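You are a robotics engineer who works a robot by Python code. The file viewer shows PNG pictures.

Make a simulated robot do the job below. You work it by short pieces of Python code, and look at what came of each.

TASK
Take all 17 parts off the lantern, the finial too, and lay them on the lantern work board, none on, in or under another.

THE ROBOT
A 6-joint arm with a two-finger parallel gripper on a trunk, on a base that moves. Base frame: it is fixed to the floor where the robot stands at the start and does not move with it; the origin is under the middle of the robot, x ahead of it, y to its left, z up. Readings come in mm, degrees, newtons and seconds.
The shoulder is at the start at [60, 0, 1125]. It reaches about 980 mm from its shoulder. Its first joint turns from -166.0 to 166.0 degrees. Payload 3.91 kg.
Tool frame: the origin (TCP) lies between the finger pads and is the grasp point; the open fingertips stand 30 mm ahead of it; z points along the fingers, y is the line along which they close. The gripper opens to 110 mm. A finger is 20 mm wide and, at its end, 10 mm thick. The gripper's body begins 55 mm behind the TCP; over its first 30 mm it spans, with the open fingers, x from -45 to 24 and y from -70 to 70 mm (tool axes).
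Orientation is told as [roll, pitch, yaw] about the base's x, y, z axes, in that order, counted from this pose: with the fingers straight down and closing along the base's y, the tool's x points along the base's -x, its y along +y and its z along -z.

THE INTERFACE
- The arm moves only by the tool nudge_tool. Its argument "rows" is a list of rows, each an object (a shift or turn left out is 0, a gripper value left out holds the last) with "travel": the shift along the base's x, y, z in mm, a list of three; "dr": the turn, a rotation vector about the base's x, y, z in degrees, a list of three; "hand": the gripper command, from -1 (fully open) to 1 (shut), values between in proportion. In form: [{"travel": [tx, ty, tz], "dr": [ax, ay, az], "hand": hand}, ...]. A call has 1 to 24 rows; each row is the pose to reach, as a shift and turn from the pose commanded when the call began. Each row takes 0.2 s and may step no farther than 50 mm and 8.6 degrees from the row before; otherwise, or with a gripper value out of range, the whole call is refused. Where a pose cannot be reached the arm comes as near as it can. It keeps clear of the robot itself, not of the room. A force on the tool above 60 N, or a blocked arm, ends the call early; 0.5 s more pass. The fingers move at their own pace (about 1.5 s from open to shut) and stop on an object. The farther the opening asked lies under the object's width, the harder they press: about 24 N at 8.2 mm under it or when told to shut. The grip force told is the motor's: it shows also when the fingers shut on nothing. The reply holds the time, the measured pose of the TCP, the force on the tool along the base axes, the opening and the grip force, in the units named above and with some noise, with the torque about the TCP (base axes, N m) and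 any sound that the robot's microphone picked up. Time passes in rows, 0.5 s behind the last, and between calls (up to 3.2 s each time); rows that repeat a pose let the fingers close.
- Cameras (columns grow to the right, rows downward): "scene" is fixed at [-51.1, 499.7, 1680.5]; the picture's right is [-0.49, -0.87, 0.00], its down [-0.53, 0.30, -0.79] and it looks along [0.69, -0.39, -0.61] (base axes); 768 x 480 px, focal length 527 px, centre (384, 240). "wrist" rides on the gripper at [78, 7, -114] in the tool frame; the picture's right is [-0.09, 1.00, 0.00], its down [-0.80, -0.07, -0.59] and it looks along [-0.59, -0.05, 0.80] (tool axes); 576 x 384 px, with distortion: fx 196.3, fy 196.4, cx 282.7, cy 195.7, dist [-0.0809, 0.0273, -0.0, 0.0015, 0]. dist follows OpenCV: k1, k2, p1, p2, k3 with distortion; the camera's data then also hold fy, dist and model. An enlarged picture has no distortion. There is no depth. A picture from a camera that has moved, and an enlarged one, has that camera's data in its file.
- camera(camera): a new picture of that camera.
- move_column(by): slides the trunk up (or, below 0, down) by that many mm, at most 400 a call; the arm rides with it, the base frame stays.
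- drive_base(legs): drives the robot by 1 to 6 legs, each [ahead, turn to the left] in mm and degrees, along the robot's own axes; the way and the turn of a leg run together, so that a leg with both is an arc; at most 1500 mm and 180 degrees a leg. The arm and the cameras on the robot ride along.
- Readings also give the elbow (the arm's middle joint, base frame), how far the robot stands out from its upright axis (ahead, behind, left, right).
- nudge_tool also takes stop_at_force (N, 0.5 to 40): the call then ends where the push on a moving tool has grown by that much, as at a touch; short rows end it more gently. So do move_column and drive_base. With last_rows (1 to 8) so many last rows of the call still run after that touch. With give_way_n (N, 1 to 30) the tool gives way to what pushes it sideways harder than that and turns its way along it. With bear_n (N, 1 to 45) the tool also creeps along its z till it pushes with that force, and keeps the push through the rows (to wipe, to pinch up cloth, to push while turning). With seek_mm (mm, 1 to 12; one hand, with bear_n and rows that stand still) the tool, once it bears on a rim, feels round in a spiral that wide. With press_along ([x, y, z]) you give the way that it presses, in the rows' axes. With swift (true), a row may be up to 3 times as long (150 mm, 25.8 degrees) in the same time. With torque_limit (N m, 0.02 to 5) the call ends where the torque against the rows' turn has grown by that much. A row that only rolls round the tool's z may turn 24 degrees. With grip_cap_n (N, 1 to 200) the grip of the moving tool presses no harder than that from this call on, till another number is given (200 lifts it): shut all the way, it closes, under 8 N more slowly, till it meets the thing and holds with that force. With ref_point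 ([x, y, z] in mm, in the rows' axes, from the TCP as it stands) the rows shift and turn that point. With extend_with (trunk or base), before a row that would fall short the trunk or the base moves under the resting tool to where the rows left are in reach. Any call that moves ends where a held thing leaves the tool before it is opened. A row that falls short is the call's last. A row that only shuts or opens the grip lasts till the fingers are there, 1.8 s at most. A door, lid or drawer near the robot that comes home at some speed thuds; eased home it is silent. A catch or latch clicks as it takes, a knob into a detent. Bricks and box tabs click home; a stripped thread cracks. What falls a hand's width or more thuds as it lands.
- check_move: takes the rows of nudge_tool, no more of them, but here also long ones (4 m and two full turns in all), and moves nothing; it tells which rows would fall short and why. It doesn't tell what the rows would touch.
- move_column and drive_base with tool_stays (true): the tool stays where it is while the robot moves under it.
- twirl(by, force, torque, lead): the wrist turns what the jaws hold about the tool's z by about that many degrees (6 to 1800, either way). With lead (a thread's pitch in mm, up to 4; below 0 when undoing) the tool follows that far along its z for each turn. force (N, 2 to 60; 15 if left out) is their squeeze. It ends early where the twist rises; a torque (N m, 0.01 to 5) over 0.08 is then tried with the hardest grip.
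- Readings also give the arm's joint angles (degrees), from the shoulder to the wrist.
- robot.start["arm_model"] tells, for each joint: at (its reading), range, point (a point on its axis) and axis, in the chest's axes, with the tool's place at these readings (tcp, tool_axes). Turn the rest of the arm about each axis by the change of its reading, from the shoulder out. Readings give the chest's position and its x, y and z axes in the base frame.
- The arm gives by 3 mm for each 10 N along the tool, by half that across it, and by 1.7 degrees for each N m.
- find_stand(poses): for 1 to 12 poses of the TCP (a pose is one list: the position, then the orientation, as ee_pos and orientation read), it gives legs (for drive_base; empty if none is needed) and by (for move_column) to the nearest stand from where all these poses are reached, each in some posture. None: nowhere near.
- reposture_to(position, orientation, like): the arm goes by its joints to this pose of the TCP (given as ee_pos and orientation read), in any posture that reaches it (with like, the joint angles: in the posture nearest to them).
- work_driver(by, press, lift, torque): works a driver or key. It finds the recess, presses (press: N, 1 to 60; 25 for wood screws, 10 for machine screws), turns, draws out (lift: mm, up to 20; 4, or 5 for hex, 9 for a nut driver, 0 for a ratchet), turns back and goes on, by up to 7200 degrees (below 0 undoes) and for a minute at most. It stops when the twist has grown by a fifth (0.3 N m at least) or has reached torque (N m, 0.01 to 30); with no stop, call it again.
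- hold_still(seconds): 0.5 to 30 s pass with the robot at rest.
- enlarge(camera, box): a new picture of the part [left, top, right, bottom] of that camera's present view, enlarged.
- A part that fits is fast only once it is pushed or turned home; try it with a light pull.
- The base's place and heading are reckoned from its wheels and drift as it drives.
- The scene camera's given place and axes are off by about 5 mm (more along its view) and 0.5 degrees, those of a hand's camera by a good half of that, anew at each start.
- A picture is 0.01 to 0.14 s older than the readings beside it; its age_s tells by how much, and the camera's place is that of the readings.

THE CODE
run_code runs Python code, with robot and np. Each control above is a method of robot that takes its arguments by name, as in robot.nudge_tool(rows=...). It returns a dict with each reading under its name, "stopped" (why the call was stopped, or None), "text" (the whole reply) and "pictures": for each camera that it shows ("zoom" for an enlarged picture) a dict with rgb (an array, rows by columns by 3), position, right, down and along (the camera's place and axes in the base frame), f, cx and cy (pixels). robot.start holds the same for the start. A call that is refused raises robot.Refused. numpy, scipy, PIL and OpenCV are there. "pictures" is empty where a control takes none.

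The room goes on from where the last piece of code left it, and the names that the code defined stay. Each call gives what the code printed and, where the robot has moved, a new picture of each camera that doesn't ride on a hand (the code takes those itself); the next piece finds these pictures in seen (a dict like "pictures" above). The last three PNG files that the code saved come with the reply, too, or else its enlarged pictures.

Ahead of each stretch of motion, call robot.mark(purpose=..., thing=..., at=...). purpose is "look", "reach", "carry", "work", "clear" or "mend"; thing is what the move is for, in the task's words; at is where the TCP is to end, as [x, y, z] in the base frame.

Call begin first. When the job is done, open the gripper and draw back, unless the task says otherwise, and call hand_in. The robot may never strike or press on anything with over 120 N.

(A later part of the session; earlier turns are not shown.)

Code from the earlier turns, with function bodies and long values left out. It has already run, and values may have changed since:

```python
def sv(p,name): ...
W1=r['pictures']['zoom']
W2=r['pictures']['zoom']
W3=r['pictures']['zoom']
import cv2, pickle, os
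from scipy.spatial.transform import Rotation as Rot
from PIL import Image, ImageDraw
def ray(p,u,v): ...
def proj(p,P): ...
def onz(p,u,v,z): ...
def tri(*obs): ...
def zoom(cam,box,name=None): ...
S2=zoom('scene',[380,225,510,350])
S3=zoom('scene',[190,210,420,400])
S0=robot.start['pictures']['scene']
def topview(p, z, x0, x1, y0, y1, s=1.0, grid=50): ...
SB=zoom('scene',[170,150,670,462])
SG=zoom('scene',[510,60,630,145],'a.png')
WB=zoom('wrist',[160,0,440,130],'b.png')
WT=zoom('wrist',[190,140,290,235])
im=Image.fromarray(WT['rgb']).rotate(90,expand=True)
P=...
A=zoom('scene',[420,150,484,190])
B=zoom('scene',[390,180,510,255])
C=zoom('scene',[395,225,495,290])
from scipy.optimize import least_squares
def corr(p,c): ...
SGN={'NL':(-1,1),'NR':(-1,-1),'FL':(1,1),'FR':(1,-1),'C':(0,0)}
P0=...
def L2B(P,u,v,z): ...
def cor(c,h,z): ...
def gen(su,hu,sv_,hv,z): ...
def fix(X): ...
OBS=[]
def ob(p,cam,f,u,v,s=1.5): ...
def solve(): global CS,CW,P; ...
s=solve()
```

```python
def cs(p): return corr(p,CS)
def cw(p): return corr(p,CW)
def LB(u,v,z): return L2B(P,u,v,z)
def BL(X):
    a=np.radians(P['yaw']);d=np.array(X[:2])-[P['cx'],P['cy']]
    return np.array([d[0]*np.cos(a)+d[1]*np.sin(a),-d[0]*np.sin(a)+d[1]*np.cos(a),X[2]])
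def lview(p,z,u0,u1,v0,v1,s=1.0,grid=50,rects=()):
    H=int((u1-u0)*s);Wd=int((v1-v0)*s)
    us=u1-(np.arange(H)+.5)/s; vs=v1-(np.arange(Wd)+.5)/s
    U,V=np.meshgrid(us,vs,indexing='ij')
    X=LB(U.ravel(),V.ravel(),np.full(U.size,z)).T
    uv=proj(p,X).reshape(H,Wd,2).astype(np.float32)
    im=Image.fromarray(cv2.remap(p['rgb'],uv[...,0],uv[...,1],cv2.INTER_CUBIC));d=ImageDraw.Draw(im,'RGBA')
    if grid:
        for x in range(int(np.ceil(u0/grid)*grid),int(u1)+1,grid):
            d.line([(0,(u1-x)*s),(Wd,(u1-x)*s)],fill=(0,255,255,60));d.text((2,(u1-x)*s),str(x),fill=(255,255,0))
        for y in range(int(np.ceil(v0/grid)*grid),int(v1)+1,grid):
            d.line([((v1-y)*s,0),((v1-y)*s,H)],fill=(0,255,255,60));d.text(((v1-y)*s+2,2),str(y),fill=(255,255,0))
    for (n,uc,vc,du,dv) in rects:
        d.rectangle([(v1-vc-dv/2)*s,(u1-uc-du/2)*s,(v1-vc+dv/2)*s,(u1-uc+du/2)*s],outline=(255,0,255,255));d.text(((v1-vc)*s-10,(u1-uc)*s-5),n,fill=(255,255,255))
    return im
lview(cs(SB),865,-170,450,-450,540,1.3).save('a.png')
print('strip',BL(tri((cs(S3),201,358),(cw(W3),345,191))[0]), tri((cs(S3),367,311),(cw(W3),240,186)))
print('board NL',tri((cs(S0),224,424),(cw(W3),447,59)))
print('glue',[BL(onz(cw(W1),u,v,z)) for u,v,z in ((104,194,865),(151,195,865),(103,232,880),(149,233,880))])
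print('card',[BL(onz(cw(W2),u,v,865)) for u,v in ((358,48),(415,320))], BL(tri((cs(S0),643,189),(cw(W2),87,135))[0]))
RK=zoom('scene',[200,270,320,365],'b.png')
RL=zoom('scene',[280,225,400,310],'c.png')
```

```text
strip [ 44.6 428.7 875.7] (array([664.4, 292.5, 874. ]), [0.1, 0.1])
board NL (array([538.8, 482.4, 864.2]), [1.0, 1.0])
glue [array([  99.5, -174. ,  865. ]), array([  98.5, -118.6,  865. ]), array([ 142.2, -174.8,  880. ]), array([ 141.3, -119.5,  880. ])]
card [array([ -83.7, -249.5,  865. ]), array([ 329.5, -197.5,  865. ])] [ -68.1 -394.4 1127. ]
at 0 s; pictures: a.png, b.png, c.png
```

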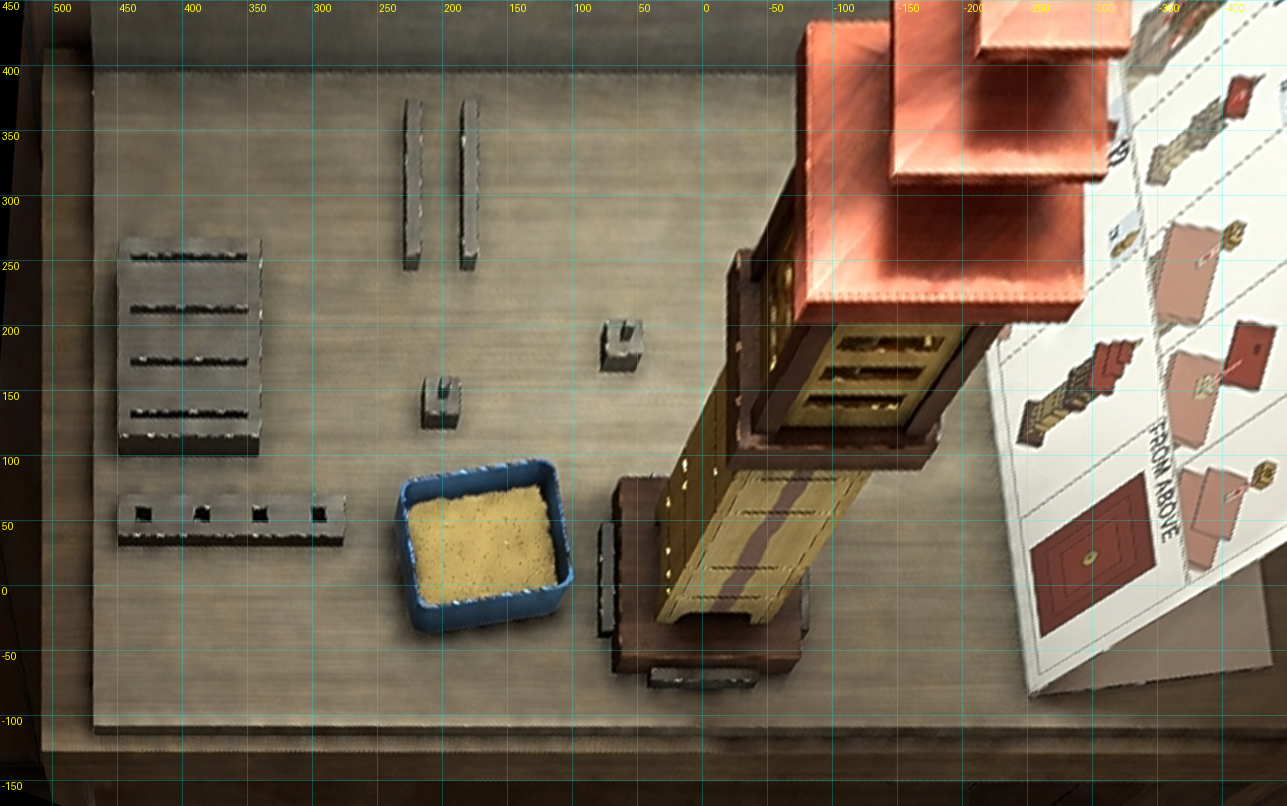

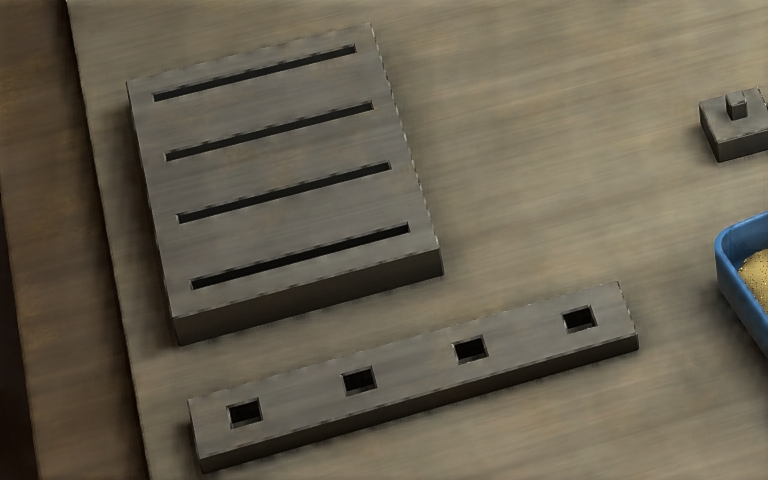

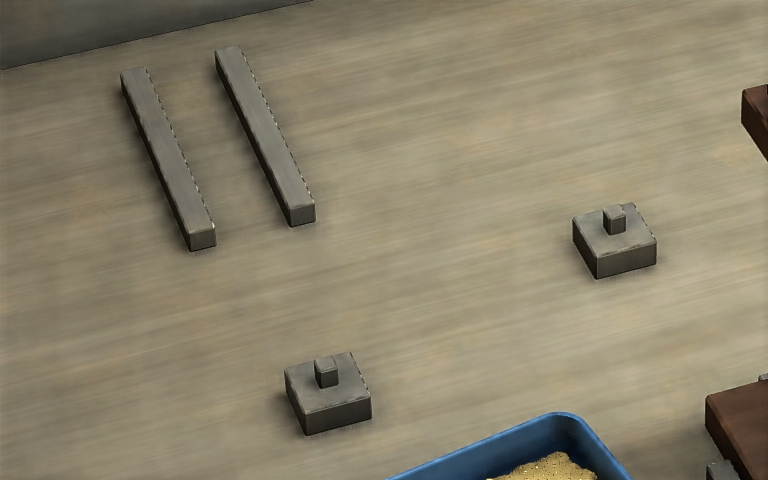

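```python
from scipy.spatial.transform import Slerp
R0=Rot.from_matrix(np.diag([-1.,1,-1]))
def ori2R(o): return Rot.from_euler('xyz',o,degrees=True)*R0
ST={}
def upd(r,show=True):
    ST['r']=r; ST['p']=np.array(r['ee_pos'],float); ST['R']=ori2R(r['orientation']); ST['w']=r['grip_width']
    if show: print('t',r['time'],'p',r['ee_pos'],'L',BL(r['ee_pos']),'o',r['orientation'],'F',r['wrist_force'],'T',r['ft_torque'],'w',r['grip_width'],'g',r['gripper_force'],'stop',r['stopped'], [l for l in r['text'].split('\n') if any(k in l.lower() for k in ('sound','heard','short','thud','click'))])
    return r
def hand(w): return float(np.clip(1-2*w/110,-1,1))
ST['cmdw']=110
def plan(wps,acc=110.):
    # wps: dicts p, R (optional), w (optional), v mm/s, r blend radius at this point
    ps=[ST['p']];Rs=[ST['R']];ws=[ST['cmdw']];vs=[];rs=[0]
    for k in wps:
        ps.append(np.array(k.get('p',ps[-1]),float));Rs.append(k.get('R',Rs[-1]));ws.append(k.get('w',ws[-1]));vs.append(k.get('v',235));rs.append(k.get('r',0))
    n=len(wps);L=[np.linalg.norm(ps[i+1]-ps[i]) for i in range(n)]
    sl=Slerp(np.arange(n+1),Rot.concatenate(Rs))
    s=np.linspace(0,n,n*200+1);X=np.stack([np.interp(s,np.arange(n+1),np.array(ps)[:,j]) for j in range(3)],1)
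    for i in range(1,n):
        if rs[i]>0 and L[i-1]>1e-3 and L[i]>1e-3:
            a=min(rs[i]/L[i-1],0.5 if i>1 and rs[i-1]>0 else 0.95);b=min(rs[i]/L[i],0.5 if i<n-1 and rs[i+1]>0 else 0.95)
            A_=ps[i]+(ps[i-1]-ps[i])*a;B_=ps[i]+(ps[i+1]-ps[i])*b
            m=(s>=i-a)&(s<=i+b);t=np.where(s[m]<i,0.5*(s[m]-(i-a))/a,0.5+0.5*(s[m]-i)/b)[:,None]
            X[m]=(1-t)**2*A_+2*t*(1-t)*ps[i]+t**2*B_
    RR=sl(s);ang=np.degrees((RR[1:]*RR[:-1].inv()).magnitude())
    d=np.maximum(np.maximum(np.linalg.norm(np.diff(X,axis=0),axis=1),ang*235/40.),1e-4)
    vl=np.array([vs[min(int(q),n-1)] for q in s],float);vl[0]=vl[-1]=12
    a=acc*4
    for i in range(1,len(s)): vl[i]=min(vl[i],np.sqrt(vl[i-1]**2+2*a*d[i-1]))
    for i in range(len(s)-2,-1,-1): vl[i]=min(vl[i],np.sqrt(vl[i+1]**2+2*a*d[i]))
    T=np.r_[0,np.cumsum(d/(0.5*(vl[1:]+vl[:-1])))];N=max(1,int(np.ceil(T[-1]/0.2)))
    tt=np.linspace(0,T[-1],N+1)[1:];si=np.interp(tt,T,s)
    return [(np.array([np.interp(q,s,X[:,j]) for j in range(3)]),sl(q),float(np.interp(q,np.arange(n+1),ws))) for q in si]
def torows(pl,p0,Rr):
    return [{'travel':[float(x) for x in p-p0],'dr':[float(x) for x in np.degrees((R*Rr.inv()).as_rotvec())],'hand':hand(w)} for p,R,w in pl]
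def run(pl,show=True,**kw):
    p0,Rr=ST['p'],ST['R']
    while pl:
        n=len(pl) if len(pl)<=24 else min(24,len(pl)-4)
        ch,pl=pl[:n],pl[n:]
        r=upd(robot.nudge_tool(rows=torows(ch,p0,Rr),**kw),show and (not pl))
        ST['cmdw']=ch[-1][2];p0,Rr=ch[-1][0],ch[-1][1]
        if r['stopped']:
            if pl or not show: upd(r)
            break
    return r
def go(wps,**kw):
    pl=plan(wps);print(len(pl),'rows');return run(pl,**kw)
def chk(wps):
    pl=plan(wps);k=max(1,int(np.ceil(len(pl)/24)));pl=pl[::-1][::k][::-1]
    print(robot.check_move(rows=torows(pl,ST['p'],ST['R']))['text'])
def grip(w,**kw):
    r=upd(robot.nudge_tool(rows=[{'hand':hand(w)}],**kw));ST['cmdw']=w;return r
def mark(pu,th,at): robot.mark(purpose=pu,thing=th,at=[float(x) for x in at])
def RY(dy=0,roll=0,pitch=0): return Rot.from_euler('z',P['yaw'],degrees=True)*Rot.from_euler('x',roll,degrees=True)*Rot.from_euler('y',pitch,degrees=True)*Rot.from_euler('z',dy,degrees=True)*R0
mark('reach','finial',[586,-93,1357])
r=upd(robot.drive_base(legs=[[85,45],[85,-52]])); print(r['text'])
```

```text
t 5.4 p [587.8, -101.9, 1355.7] L [  22.1 -104.8 1355.7] o [0.0, 0.2, -8.7] F [-0.1, 0.4, -0.1] T [0.01, 0.03, 0.02] w 110.2 g 0.0 stop None []
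time: 5.4
ee_pos: [587.8, -101.9, 1355.7]
orientation: [0.0, 0.2, -8.7]
wrist_force: [-0.1, 0.4, -0.1]
ft_torque: [0.01, 0.03, 0.02]
grip_width: 110.2
gripper_force: 0.0
joint angles: [14.3, -1.3, 0.0, 91.6, 0.0, 89.8, -14.2]
elbow: [245.8, 42.3, 1525.1]
trunk travel left (down, up): [-550.0, 60.0]
robot x, y, heading: [160.8, 61.6, -8.7]
stands out: [494.0, 260.0, 263.0, 263.0]
chest position: [163.5, 62.9, 1123.9]
chest axes: [[0.9886, -0.1504, -0.0002], [0.1504, 0.9886, -0.0003], [0.0002, 0.0003, 1.0]]
at 5 s; pictures: scene
```

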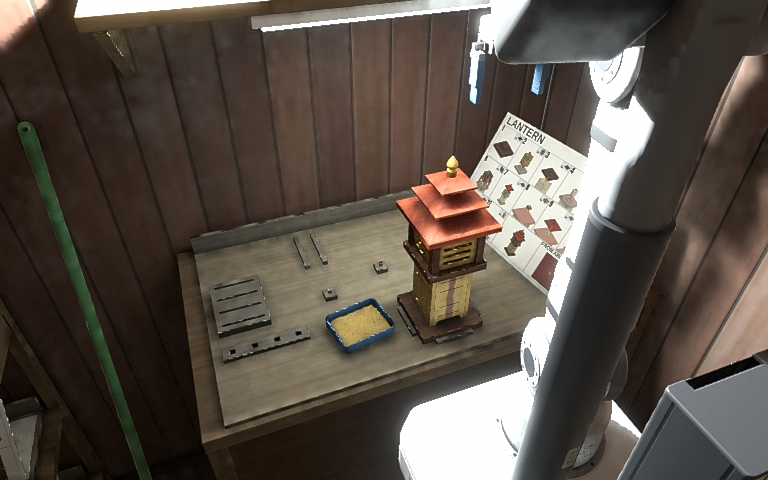

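```python
def wpic():
    return robot.camera(camera='wrist')['pictures']['wrist']
def wz(X,half,name=None):
    # enlarge wrist view about world point(s)
    p=wpic();uv=proj(cw(p),X);c=(uv.min(0)+uv.max(0))/2;h=np.maximum((uv.max(0)-uv.min(0))/2,0)+half
    b=[max(0,c[0]-h[0]),max(0,c[1]-h[1]),min(576,c[0]+h[0]),min(384,c[1]+h[1])]
    return zoom('wrist',b,name)
def big(p,name,k=2): Image.fromarray(p['rgb']).resize((p['rgb'].shape[1]*k,p['rgb'].shape[0]*k),Image.BICUBIC).save(name)
W4=wz([LB(su*73,sv_*73,1125) for su in(-1,1) for sv_ in (-1,1)]+[LB(0,0,1244),LB(-70,-70,870)],8); big(W4,'a.png')
SG2=zoom('scene',[450,30,570,110],'b.png')
W5=zoom('wrist',[330,30,500,170]); big(W5,'c.png')
```

```text
at 5 s; pictures: a.png, b.png, c.png
```

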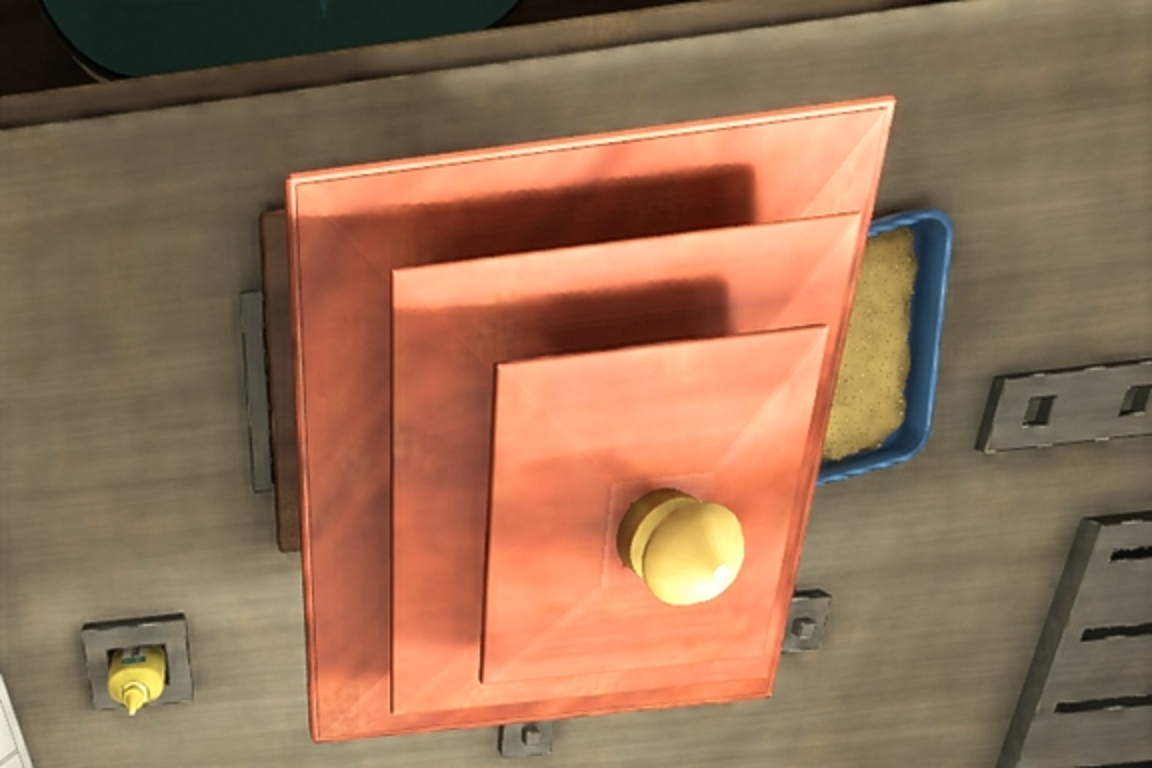

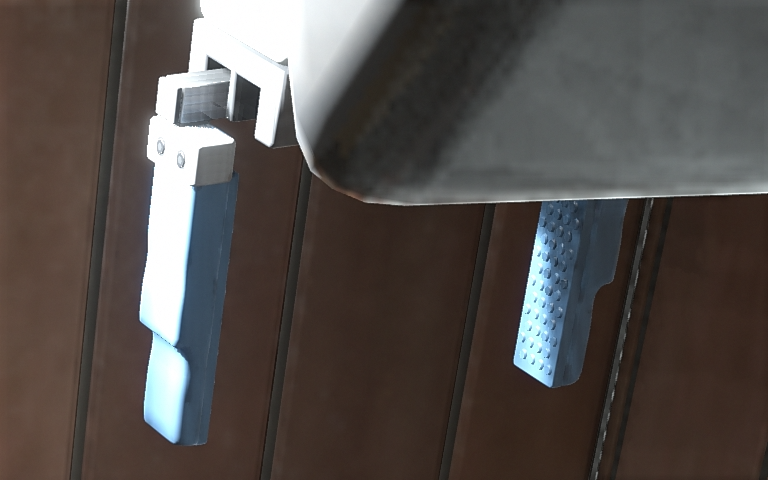

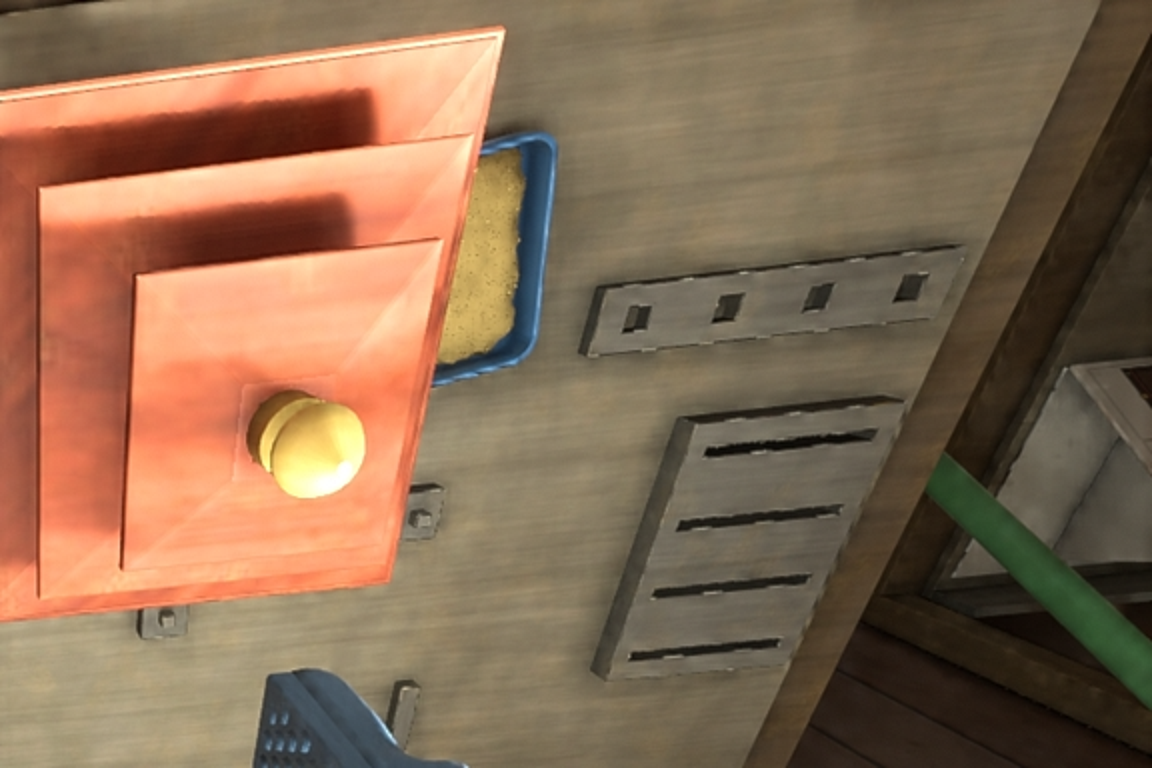

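```python
def o2n(q,od):
    Rz=Rot.from_euler('z',od[2],degrees=True);c=np.array([160,60,0.]);q=dict(q)
    q['position']=Rz.apply(q['position']-c)+c+[od[0],od[1],od[3]]
    for k in('right','down','along'): q[k]=Rz.apply(q[k])
    return q
OBS=[(p,('s0' if p is SG else 'w0' if c=='w' else c),f,uv,s) for p,c,f,uv,s in OBS]
def cam(p,kind,x):
    if kind=='s0': return corr(p,x[:6])
    if kind=='s': return o2n(corr(p,x[:6]),x[12:16])
    if kind=='w0': return o2n(corr(p,x[6:12]),x[12:16])
    return corr(p,x[6:12])
XC=np.zeros(16)
def solve():
    global P,CS,CW,XC
    keys=[k for k in P0 if k!='zero']
    def res(x):
        P=dict(zip(keys,x[16:]));P['zero']=0
        r=[x[:3]/[4,4,6],x[3:6]/0.4,x[6:9]/2.5,x[9:12]/0.25,x[12:16]/[8,8,1.5,1]]
        cache={}
        for p,c,f,uv,s in OBS:
            if id(p) not in cache: cache[id(p)]=cam(p,c,x)
            r.append((proj(cache[id(p)],f(P))[0]-uv)/s)
        return np.concatenate(r)
    s=least_squares(res,np.r_[XC,[P.get(k,P0[k]) for k in keys]])
    sd=np.sqrt(np.diag(np.linalg.pinv(s.jac.T@s.jac)))
    XC=s.x[:16];CS,CW=s.x[:6],s.x[6:12];P=dict(zip(keys,s.x[16:]));P['zero']=0
    print('CS',np.round(CS,2).tolist(),'CW',np.round(CW,2).tolist(),'sd',np.round(sd[6:12],2).tolist(),'OD',np.round(XC[12:],2).tolist(),'rms %.2f'%np.sqrt(np.mean(s.fun**2)))
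    print(' '.join('%s=%.1f(%.1f)'%(k,P[k],e) for k,e in zip(keys,sd[16:])))
    return s
def cs(p): return cam(p,'s',XC)
for c,h,z,u,v in [('NR','r1','r1t',289,178),('NL','r1','r1t',895,97),('FL','r1','r1t',772,697),('FR','r1','r1t',314,742),('NR','r2','r2t',393,270),('NL','r2','r2t',860,211),('FR','r2','r2t',393,713),('NR','r3','r3t',498,365),('NL','r3','r3t',828,324),('FR','r3','r3t',483,683),('NR','ba','bat',262,212),('FR','ba','bat',279,550)]: ob(W4,'w',cor(c,h,z),u/2,v/2,1.0)
def toolpt(x): return ST['p']+ST['R'].apply(x)
ob(SG2,'s',fix(toolpt([-10,-55,30])),513,364,4);ob(SG2,'s',fix(toolpt([10,-55,30])),551,388,4)
# rack and strip
P0.update(ku=120,kp=38.5,kv=395,kl=44,kz=880,su=45,sv=297,sp=44,sz=875,kyaw=0)
def slot(i,sg,du=0): return lambda P: L2B(P,P['ku']+i*P['kp']+du-np.radians(P['kyaw'])*sg*P['kl'],P['kv']+sg*P['kl']+np.radians(P['kyaw'])*(i-1.5)*P['kp'],P['kz'])
def hole(i): return lambda P: L2B(P,P['su']-np.radians(P['kyaw'])*(i-1.5)*P['sp'],P['sv']+i*P['sp'],P['sz'])
for i,(a,b) in enumerate([((192,286),(409,227)),((177,219),(390,165)),((165,158),(372,104)),((153,98),(355,48))]): ob(RK,'s',slot(i,1),*a,2);ob(RK,'s',slot(i,-1),*b,2)
for i,a in enumerate([(579,318),(470,349),(359,380),(244,412)]): ob(RK,'s',hole(i),*a,2)
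for i,(a,b) in enumerate([((876,435),(705,451)),((843,510),(678,526)),((810,579),(653,594)),((780,643),(630,657))]): ob(W5,'w',slot(i,1),a[0]/2,a[1]/2,1);ob(W5,'w',slot(i,-1),b[0]/2,b[1]/2,1)
for i,a in enumerate([(637,318),(728,308),(819,297),(910,287)]): ob(W5,'w',hole(i),a[0]/2,a[1]/2,1)
s=solve(); print(s.fun[16:].reshape(-1,2).T[:,50:])
print(proj(cs(A),[LB(0,0,z) for z in (1200,1205,1210,1215,1220,1225,1230,1235,1240)]))
```

```text
CS [2.87, -0.22, -8.16, -0.2, 0.1, -0.07] CW [-1.45, 0.2, 3.68, -0.22, 0.01, 0.24] sd [1.46, 1.16, 1.69, 0.08, 0.13, 0.16] OD [5.65, 2.87, -0.38, -0.3] rms 0.56
cx=589.0(1.6) cy=1.9(1.6) yaw=-8.1(0.2) r1=73.2(0.5) r1t=1120.7(2.4) r1b=1109.1(2.5) r2=52.5(0.4) r2t=1158.1(2.1) r2b=1154.4(2.2) r3=34.7(0.3) r3t=1190.6(1.9) r3b=1187.3(2.0) tip=1240.6(1.7) pl=61.2(0.5) plt=1028.5(3.0) plb=1013.6(3.1) po=54.3(0.4) pi=39.3(0.4) ba=69.3(0.6) bat=872.5(4.2) bab=857.3(4.4) bo=43.1(0.6) ku=114.9(1.4) kp=39.9(0.4) kv=397.7(3.0) kl=44.7(0.4) kz=873.6(4.4) su=45.7(0.9) sv=298.3(2.3) sp=44.8(0.4) sz=866.6(4.4) kyaw=-0.1(0.2)
[[-0.7 -0.3  0.1 -0.8 -0.1  0.1  0.5  0.1 -0.2  0.  -0.5 -0.7  0.6  0.7  1.1 -0.5 -0.2  0.2 -0.1 -0.2  0.  -0.3  0.   0.3  0.3  0.1  0.4 -0.   0.1 -0.8 -0.
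  -0.2 -0.1  0.1 -0.2  0.5  0.1  0.1  0.5]
 [-0.3 -1.  -0.4 -0.7 -0.2  0.2  0.4  0.5 -0.3  0.4  0.3 -0.2  0.7  0.2  0.6 -0.3  0.1  0.2 -0.4 -0.6  0.2 -0.3 -0.3  0.2  0.1  0.3  0.5 -0.6  0.4 -0.5 -0.2
  -0.3 -0.2 -0.3 -0.2  0.3  0.2  0.6  0.4]]
[[375.6 318.6]
 [378.3 289.3]
 [381.1 259.8]
 [383.9 230.1]
 [386.7 200.2]
 [389.5 170.1]
 [392.3 139.8]
 [395.2 109.3]
 [398.   78.5]]
at 5 s; pictures: none, as the robot has not moved
```

```python
mark('reach','finial',LB(0,0,1238))
go([dict(p=LB(0,0,1325),R=RY(),w=50,r=40),dict(p=LB(0,0,1285),w=42)])
W6=wz([LB(su*73,sv_*73,1121) for su in(-1,1) for sv_ in (-1,1)]+[LB(0,0,1244),toolpt([0,30,30]),toolpt([0,-30,30])],8); big(W6,'a.png')
A2=zoom('scene',[410,115,500,195],'b.png')
print(proj(cw(W6),[LB(0,0,P['tip'])]+[toolpt([sx*10,sy*ST['w']/2,30]) for sx in (1,-1) for sy in (1,-1)])*2)
print(proj(cs(A2),[toolpt([sx*10,sy*ST['w']/2,30]) for sx in (1,-1) for sy in (1,-1)]))
```

```text
6 rows
t 7.2 p [589.3, 1.5, 1287.2] L [   0.4   -0.3 1287.2] o [0.2, -0.1, -7.9] F [-0.4, -0.6, 0.1] T [-0.01, 0.01, 0.0] w 42.4 g 0.0 stop None []
[[608.9 655.9]
 [750.1 635.5]
 [459.7 660.3]
 [750.8 753.4]
 [481.  774.9]]
[[327.4 223.9]
 [460.9 197.7]
 [295.2 192.1]
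 [427.1 166.7]]
at 7 s; pictures: scene, a.png, b.png
```

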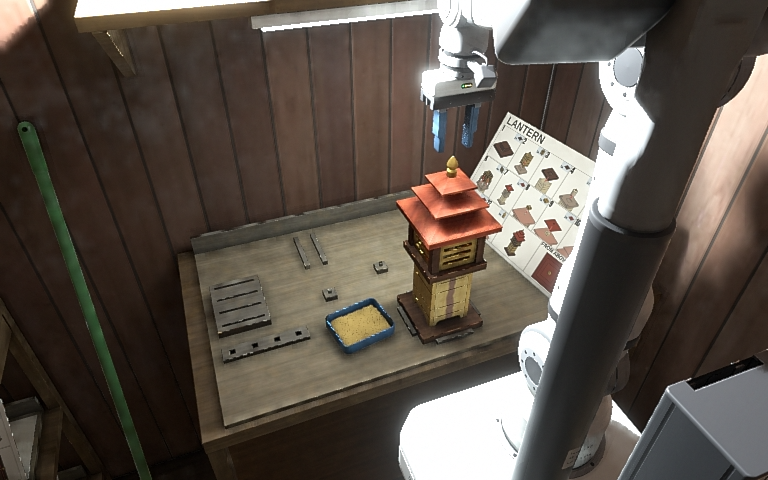

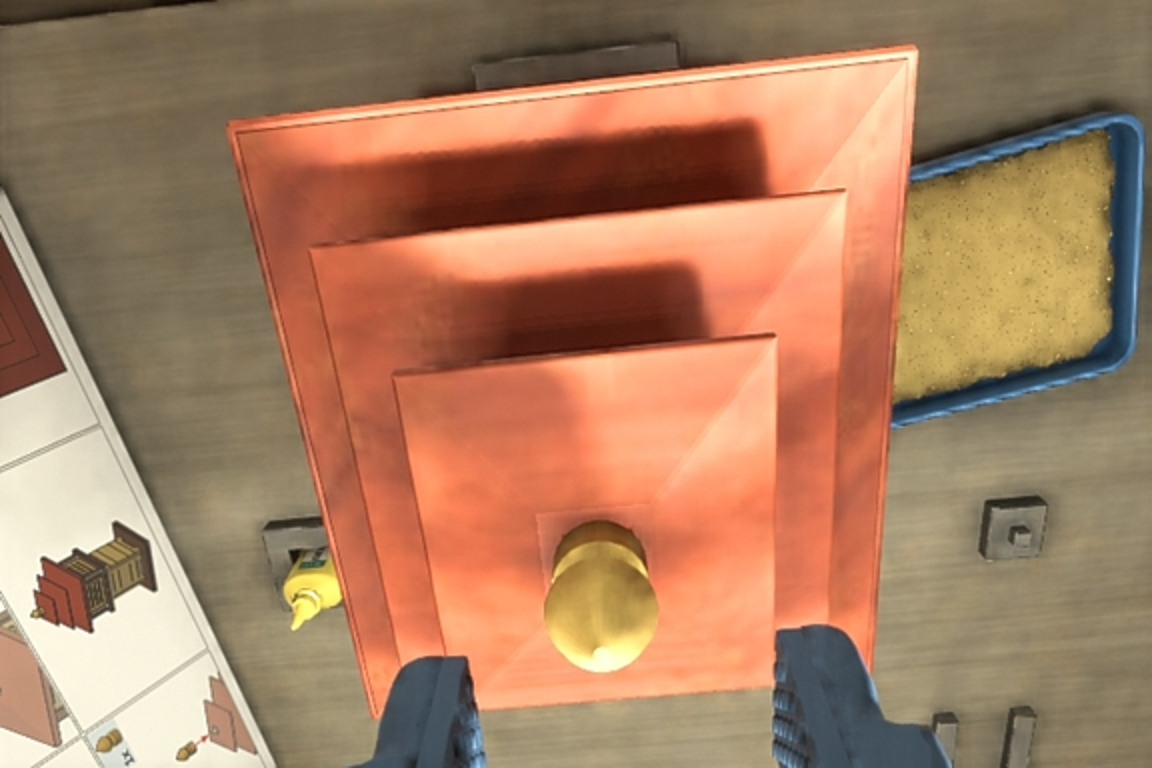

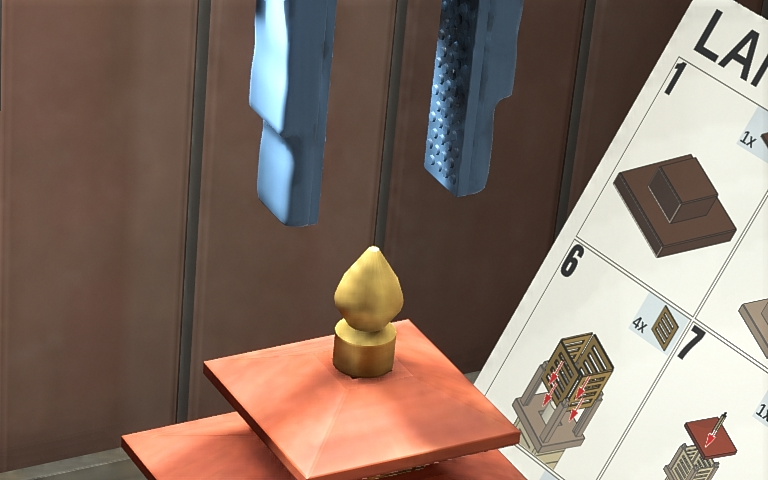

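```python
P0.update(fg=1.0,fz=30.)
def ftip(sx,sy):
    p,R,w=ST['p'].copy(),ST['R'],ST['w']
    return lambda P: p+R.apply([sx*10,sy*(w/2+P['fg']),30])
P0.pop('fz')
ob(W6,'w',ftip(1,-1),467/2,657/2,1.5);ob(W6,'w',ftip(1,1),777/2,630/2,1.5)
ob(A2,'s',ftip(1,1),319,225,2.5);ob(A2,'s',ftip(1,-1),458,196,2.5);ob(A2,'s',ftip(-1,-1),425,166,2.5)
for c,h,z,u,v in [('NR','r1','r1t',227,122),('NL','r1','r1t',917,45),('FR','r1','r1t',372,718),('NR','r2','r2t',310,248),('NL','r2','r2t',845,189),('NR','r3','r3t',393,375),('NL','r3','r3t',777,335)]: ob(W6,'w',cor(c,h,z),u/2,v/2,1.0)
s=solve(); print(s.fun[16:].reshape(-1,2).T[:,-12:])
print(BL(tri((cs(A),400,75),(cw(W6),603/2,658/2),(cw(W4),724/2,571/2))[0]))
```

```text
CS [6.85, -0.57, -2.74, -0.2, 0.0, -0.19] CW [-3.93, 0.35, 7.39, -0.19, 0.22, -0.02] sd [0.33, 0.33, 0.77, 0.07, 0.08, 0.08] OD [5.94, 0.24, -0.17, -0.34] rms 0.61
cx=589.4(0.5) cy=-1.2(0.3) yaw=-7.7(0.1) r1=72.8(0.2) r1t=1120.3(0.8) r1b=1108.8(0.8) r2=52.2(0.1) r2t=1157.5(0.7) r2b=1153.8(0.7) r3=34.5(0.1) r3t=1189.9(0.6) r3b=1186.6(0.8) tip=1239.6(0.7) pl=60.9(0.2) plt=1028.6(1.0) plb=1013.7(1.1) po=54.0(0.2) pi=39.1(0.3) ba=68.9(0.3) bat=873.3(1.5) bab=858.1(1.9) bo=42.9(0.5) ku=114.7(1.0) kp=39.7(0.3) kv=395.6(1.2) kl=44.5(0.3) kz=874.2(1.9) su=45.8(0.8) sv=296.7(1.0) sp=44.6(0.3) sz=867.2(1.9) kyaw=-0.1(0.2) fg=0.9(0.3)
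[[-0.9 -0.7 -1.1 -0.4 -0.6  0.6 -0.2  1.   0.3  0.8  0.4 -0.1]
 [-0.6  0.  -0.3  0.6  0.1  0.4  0.6 -0.7 -0.3  1.  -0.4  0.7]]
[  -0.2   -0.  1239.9]
at 7 s; pictures: none, as the robot has not moved
```

```python
mark('reach','finial',LB(0,0,1237))
go([dict(p=LB(0,0,1237),w=32,v=120)])
grip(0)
mark('work','finial',LB(0,0,1257))
go([dict(p=LB(0,0,1257),v=25)],stop_at_force=6)
A3=zoom('scene',[410,125,500,195],'b.png')
```

```text
4 rows
t 9.0 p [590.6, -0.3, 1235.7] L [   1.     1.1 1235.7] o [0.2, 0.1, -7.8] F [-0.6, -0.2, -0.7] T [-0.01, 0.0, 0.0] w 31.7 g 0.2 stop None []
t 9.5 p [590.3, -0.7, 1237.0] L [   0.8    0.6 1237. ] o [0.0, -0.3, -8.0] F [-0.7, -1.5, 0.7] T [-0.07, -0.02, -0.02] w 18.2 g 24.2 stop None []
5 rows
t 10.9 p [590.5, -3.0, 1257.0] L [   1.3   -1.6 1257. ] o [0.1, -0.3, -8.0] F [0.0, -0.1, -4.1] T [0.0, -0.02, -0.02] w 18.2 g 24.4 stop None []
at 11 s; pictures: scene, b.png
```

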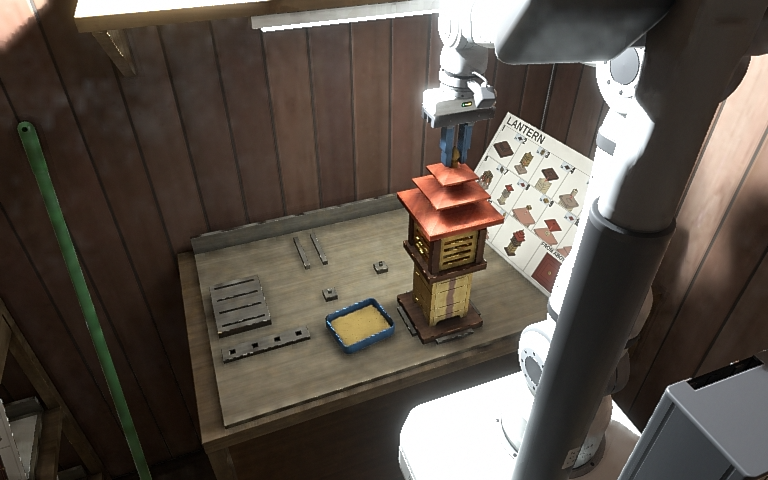

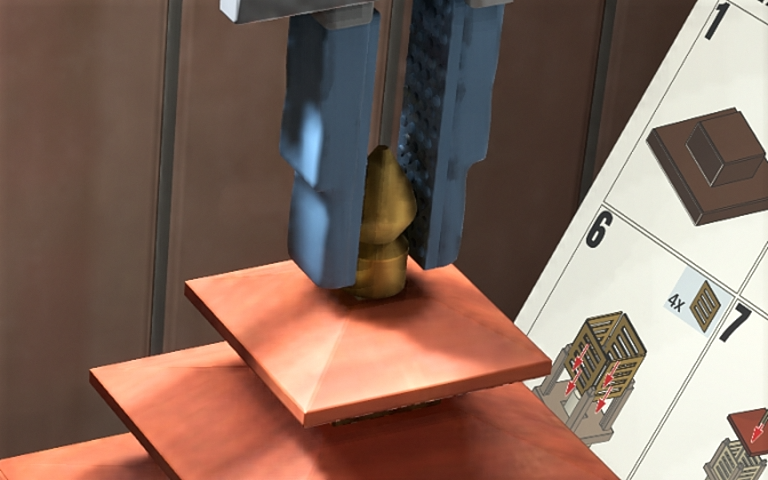

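```python
B2=zoom('scene',[390,180,510,255],'a.png'); C2=zoom('scene',[395,225,495,290],'b.png'); S22=zoom('scene',[380,225,510,350],'c.png')
```

```text
at 11 s; pictures: a.png, b.png, c.png
```

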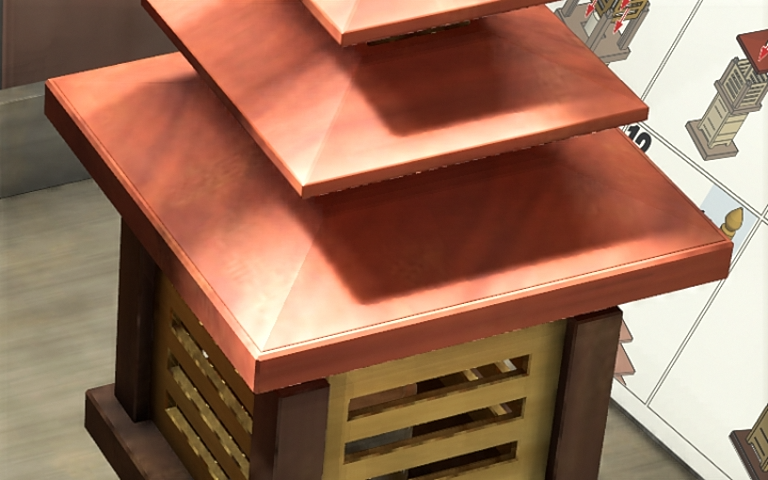

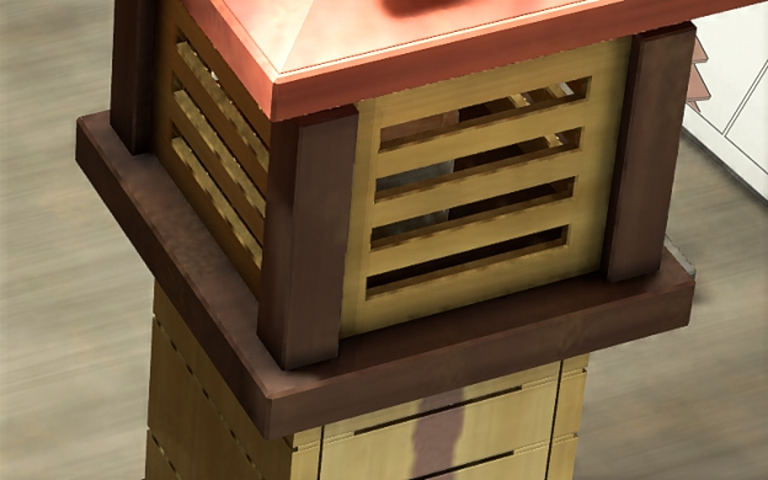

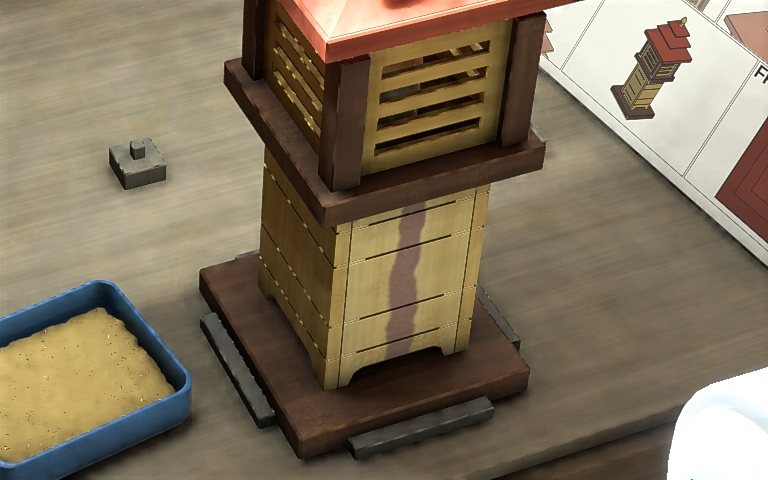

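```python
p=wpic(); big(p,'a.png')
X=LB(225,-240,905)
Z=wz([X],16); Image.fromarray(Z['rgb']).rotate(90,expand=True).resize((768,1152),Image.BICUBIC).save('b.png')
Z=zoom('scene',[478,205,518,245],'c.png')
```

```text
at 11 s; pictures: a.png, b.png, c.png
```

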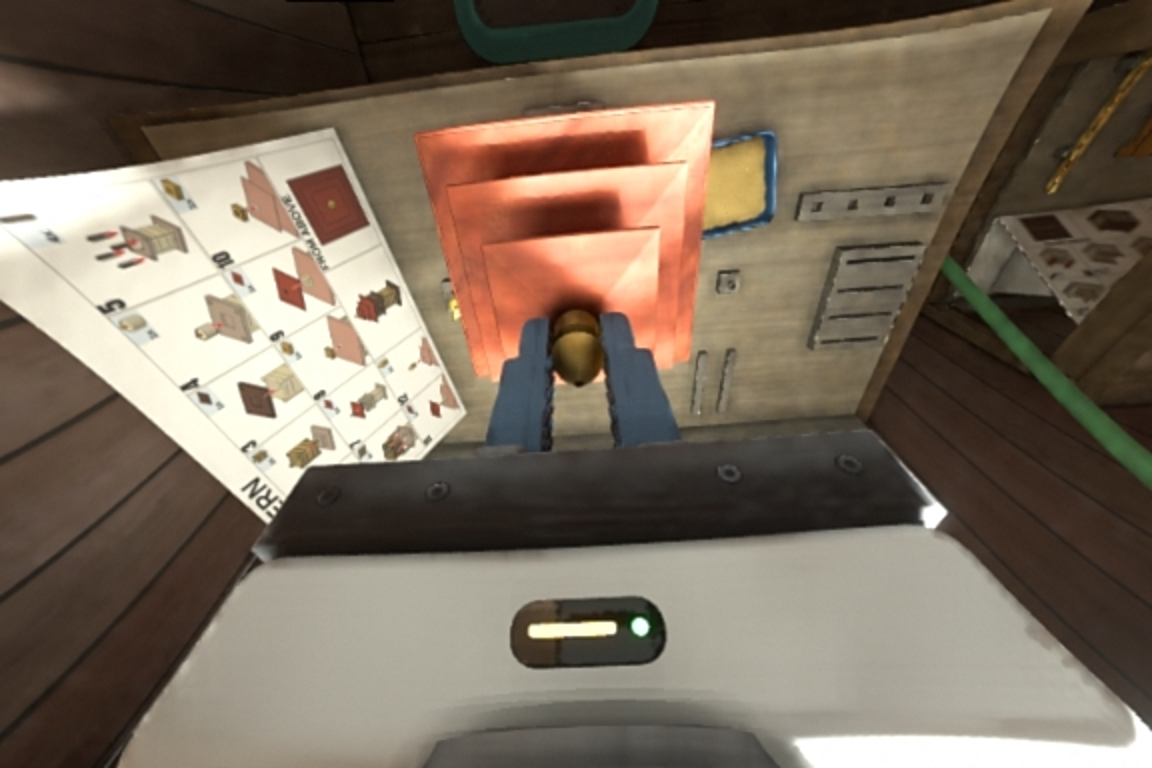

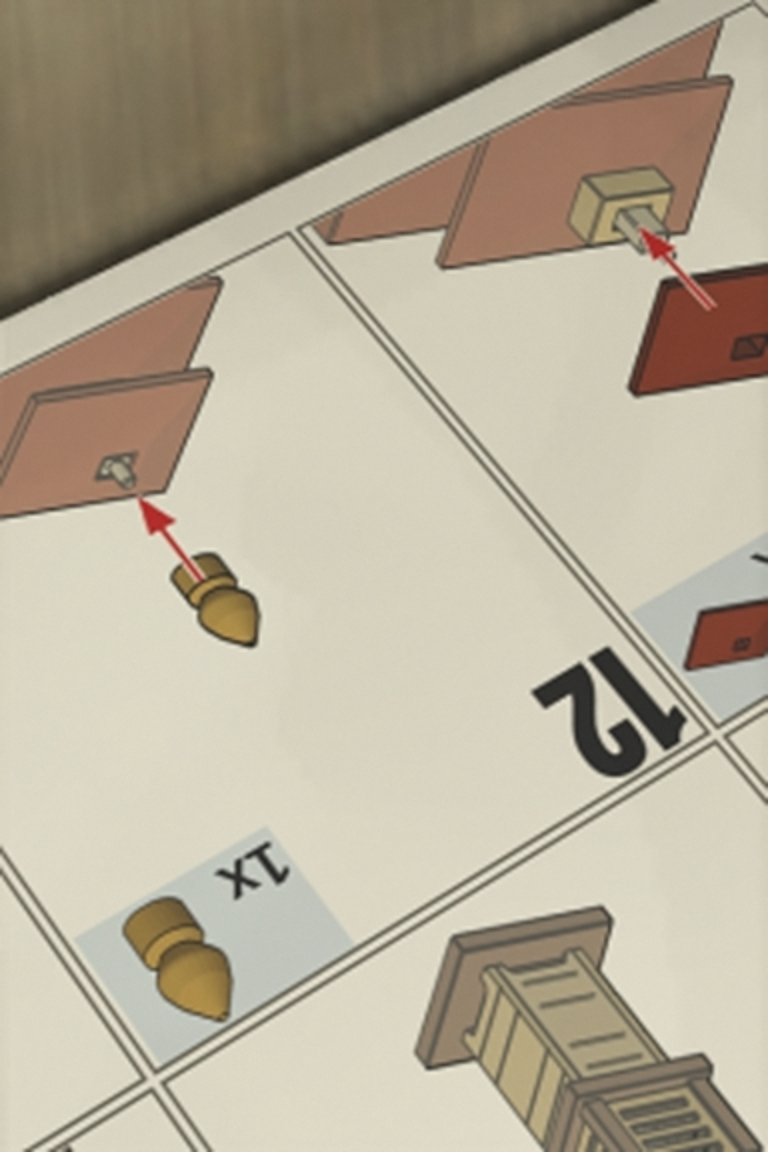

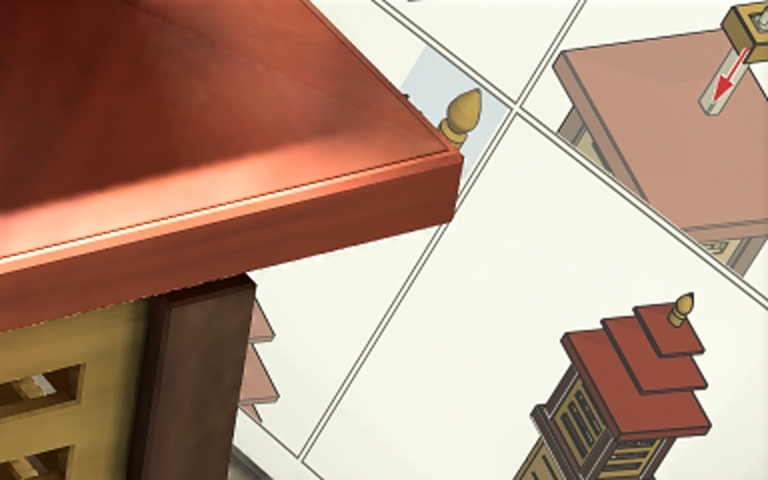

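```python
W7=wz([LB(su*73,sv_*73,1141) for su in(-1,1) for sv_ in (-1,1)],8); big(W7,'a.png')
for nm,c,h,z,uv in [('r1 NL','NL','r1','r1t',(257,357)),('r1 FL','FL','r1','r1t',(46,79)),('r1 NR','NR','r1','r1t',(733,243)),('r2 NL','NL','r2','r2t',(303,186)),('r2 NR','NR','r2','r2t',(649,107))]:
    X=cor(c,h,z)(P); print(nm,proj(cs(B2),X+[0,0,20]),uv, proj(cw(W7),X+[0,0,20])*2, proj(cs(B),X))
print(ST['r']['text'])
```

```text
r1 NL [[256.1 356.7]] (257, 357) [[948.1  47. ]] [[251.9 415.9]]
r1 FL [[42.6 77.3]] (46, 79) [[875.7 687.8]] [[ 41.5 133.7]]
r1 NR [[731.8 239.1]] (733, 243) [[206.8 130.6]] [[721.6 297.3]]
r2 NL [[300.8 182.8]] (303, 186) [[879.2 205.6]] [[296.  244.6]]
r2 NR [[645.6 103.1]] (649, 107) [[290.4 267.3]] [[636.4 163.8]]
time: 10.9
ee_pos: [590.5, -3.0, 1257.0]
orientation: [0.1, -0.3, -8.0]
wrist_force: [0.0, -0.1, -4.1]
ft_torque: [0.0, -0.02, -0.02]
grip_width: 18.2
gripper_force: 24.4
joint angles: [0.0, -4.6, 0.0, 110.6, 0.1, 73.8, -0.8]
elbow: [230.6, 54.5, 1527.4]
joints allow a turn about the tool's z of: [170.0, -170.0]
trunk travel left (down, up): [-550.0, 60.0]
robot x, y, heading: [160.8, 61.6, -8.7]
stands out: [478.0, 260.0, 263.0, 263.0]
chest position: [163.4, 62.6, 1123.9]
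chest axes: [[0.9886, -0.1506, -0.0002], [0.1506, 0.9886, 0.0], [0.0002, 0.0, 1.0]]
at 11 s; pictures: a.png
```

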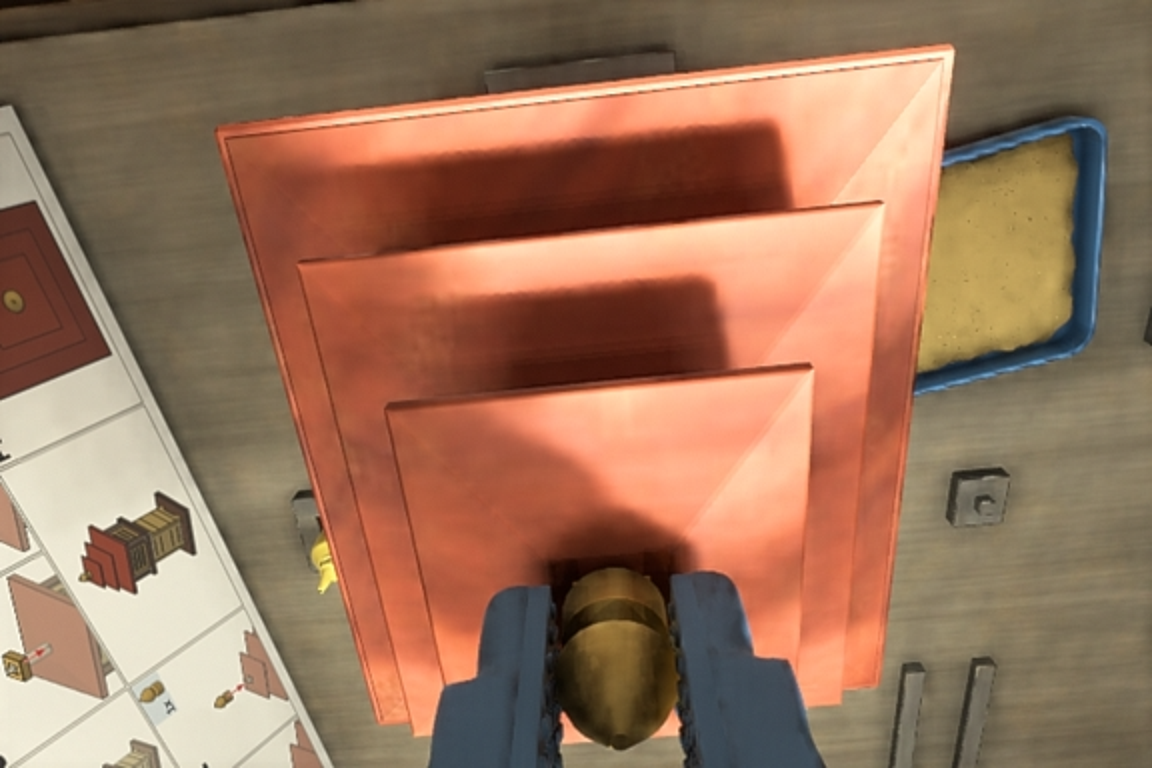

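```python
for i in range(5):
    r=robot.camera(camera='wrist'); print(r['pictures']['wrist']['position'], r.get('ee_pos'), r.get('orientation'), r.get('wrist_force'), r.get('time'))
print(r['text'])
print(proj(cw(W7),[toolpt([10,sy*(ST['w']/2+P['fg']),30]) for sy in (-1,1)])*2)
print(W7['position'], W6['position'])
for nm,a,b in [('NL',(257,357),(954,46)),('FL',(46,79),(879,687)),('NR',(733,243),(217,129))]:
    X,e=tri((cs(B2),*a),(cw(W7),b[0]/2,b[1]/2));print(nm,BL(X),e)
```

```text
[ 510.9   16.1 1369. ] None None None None
[ 510.9   16.1 1369. ] None None None None
[ 510.9   16.1 1369. ] None None None None
[ 510.9   16.1 1369. ] None None None None
[ 510.9   16.1 1369. ] None None None None
taken
[[535.3 593.2]
 [658.2 583.3]]
[ 510.9   16.1 1369. ] [ 509.8   18.6 1401.1]
NL [ -73.2   73.3 1140.9] [0.5, 0.5]
FL [  71.3   72.9 1141.3] [0.7, 0.7]
NR [ -73.3  -71.9 1139.3] [1.0, 1.0]
at 11 s; pictures: none, as the robot has not moved
```

```python
def rel(p,ee,o):
    R=ori2R(o);M=np.stack([p['right'],p['down'],p['along']],1)
    return np.round(R.inv().apply(p['position']-np.array(ee)),2).tolist(), np.round((R.inv()*Rot.from_matrix(M)).as_euler('xyz',degrees=True),2).tolist()
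print(rel(W1,[447.0,-97.8,1356.6],[0.1,0,0]))
print(rel(W4,[587.8,-101.9,1355.7],[0,0.2,-8.7]))
print(rel(W6,[589.3,1.5,1287.2],[0.2,-0.1,-7.9]))
print(rel(W7,[590.5,-3.0,1257.0],[0.1,-0.3,-8.0]))
print(proj(cs(A3),[toolpt([sx*10,sy*(ST['w']/2+P['fg']),30]) for sx in (1,-1) for sy in (1,-1)]))
print({k:W6[k] for k in('f','cx','cy')},{k:W7[k] for k in('f','cx','cy')})
Z=wz([toolpt([10,0,30])],30); big(Z,'a.png'); print(proj(cw(Z),[toolpt([10,sy*(ST['w']/2+P['fg']),30]) for sy in (-1,1)])*2)
```

```text
([81.2, 7.3, -112.29], [-36.52, -0.08, 95.06])
([79.54, 7.51, -112.82], [-36.47, 0.03, 95.1])
([80.9, 6.41, -114.02], [-36.47, -0.01, 95.09])
([80.9, 8.03, -112.41], [-36.33, 0.09, 95.04])
[[353.4 280.8]
 [424.5 266.5]
 [317.5 243.3]
 [387.6 229.5]]
{'f': 530.6, 'cx': 297.7, 'cy': 424.2} {'f': 461.4, 'cx': 294.1, 'cy': 379.8}
[[410.8 400.9]
 [741.7 374.3]]
at 11 s; pictures: a.png
```

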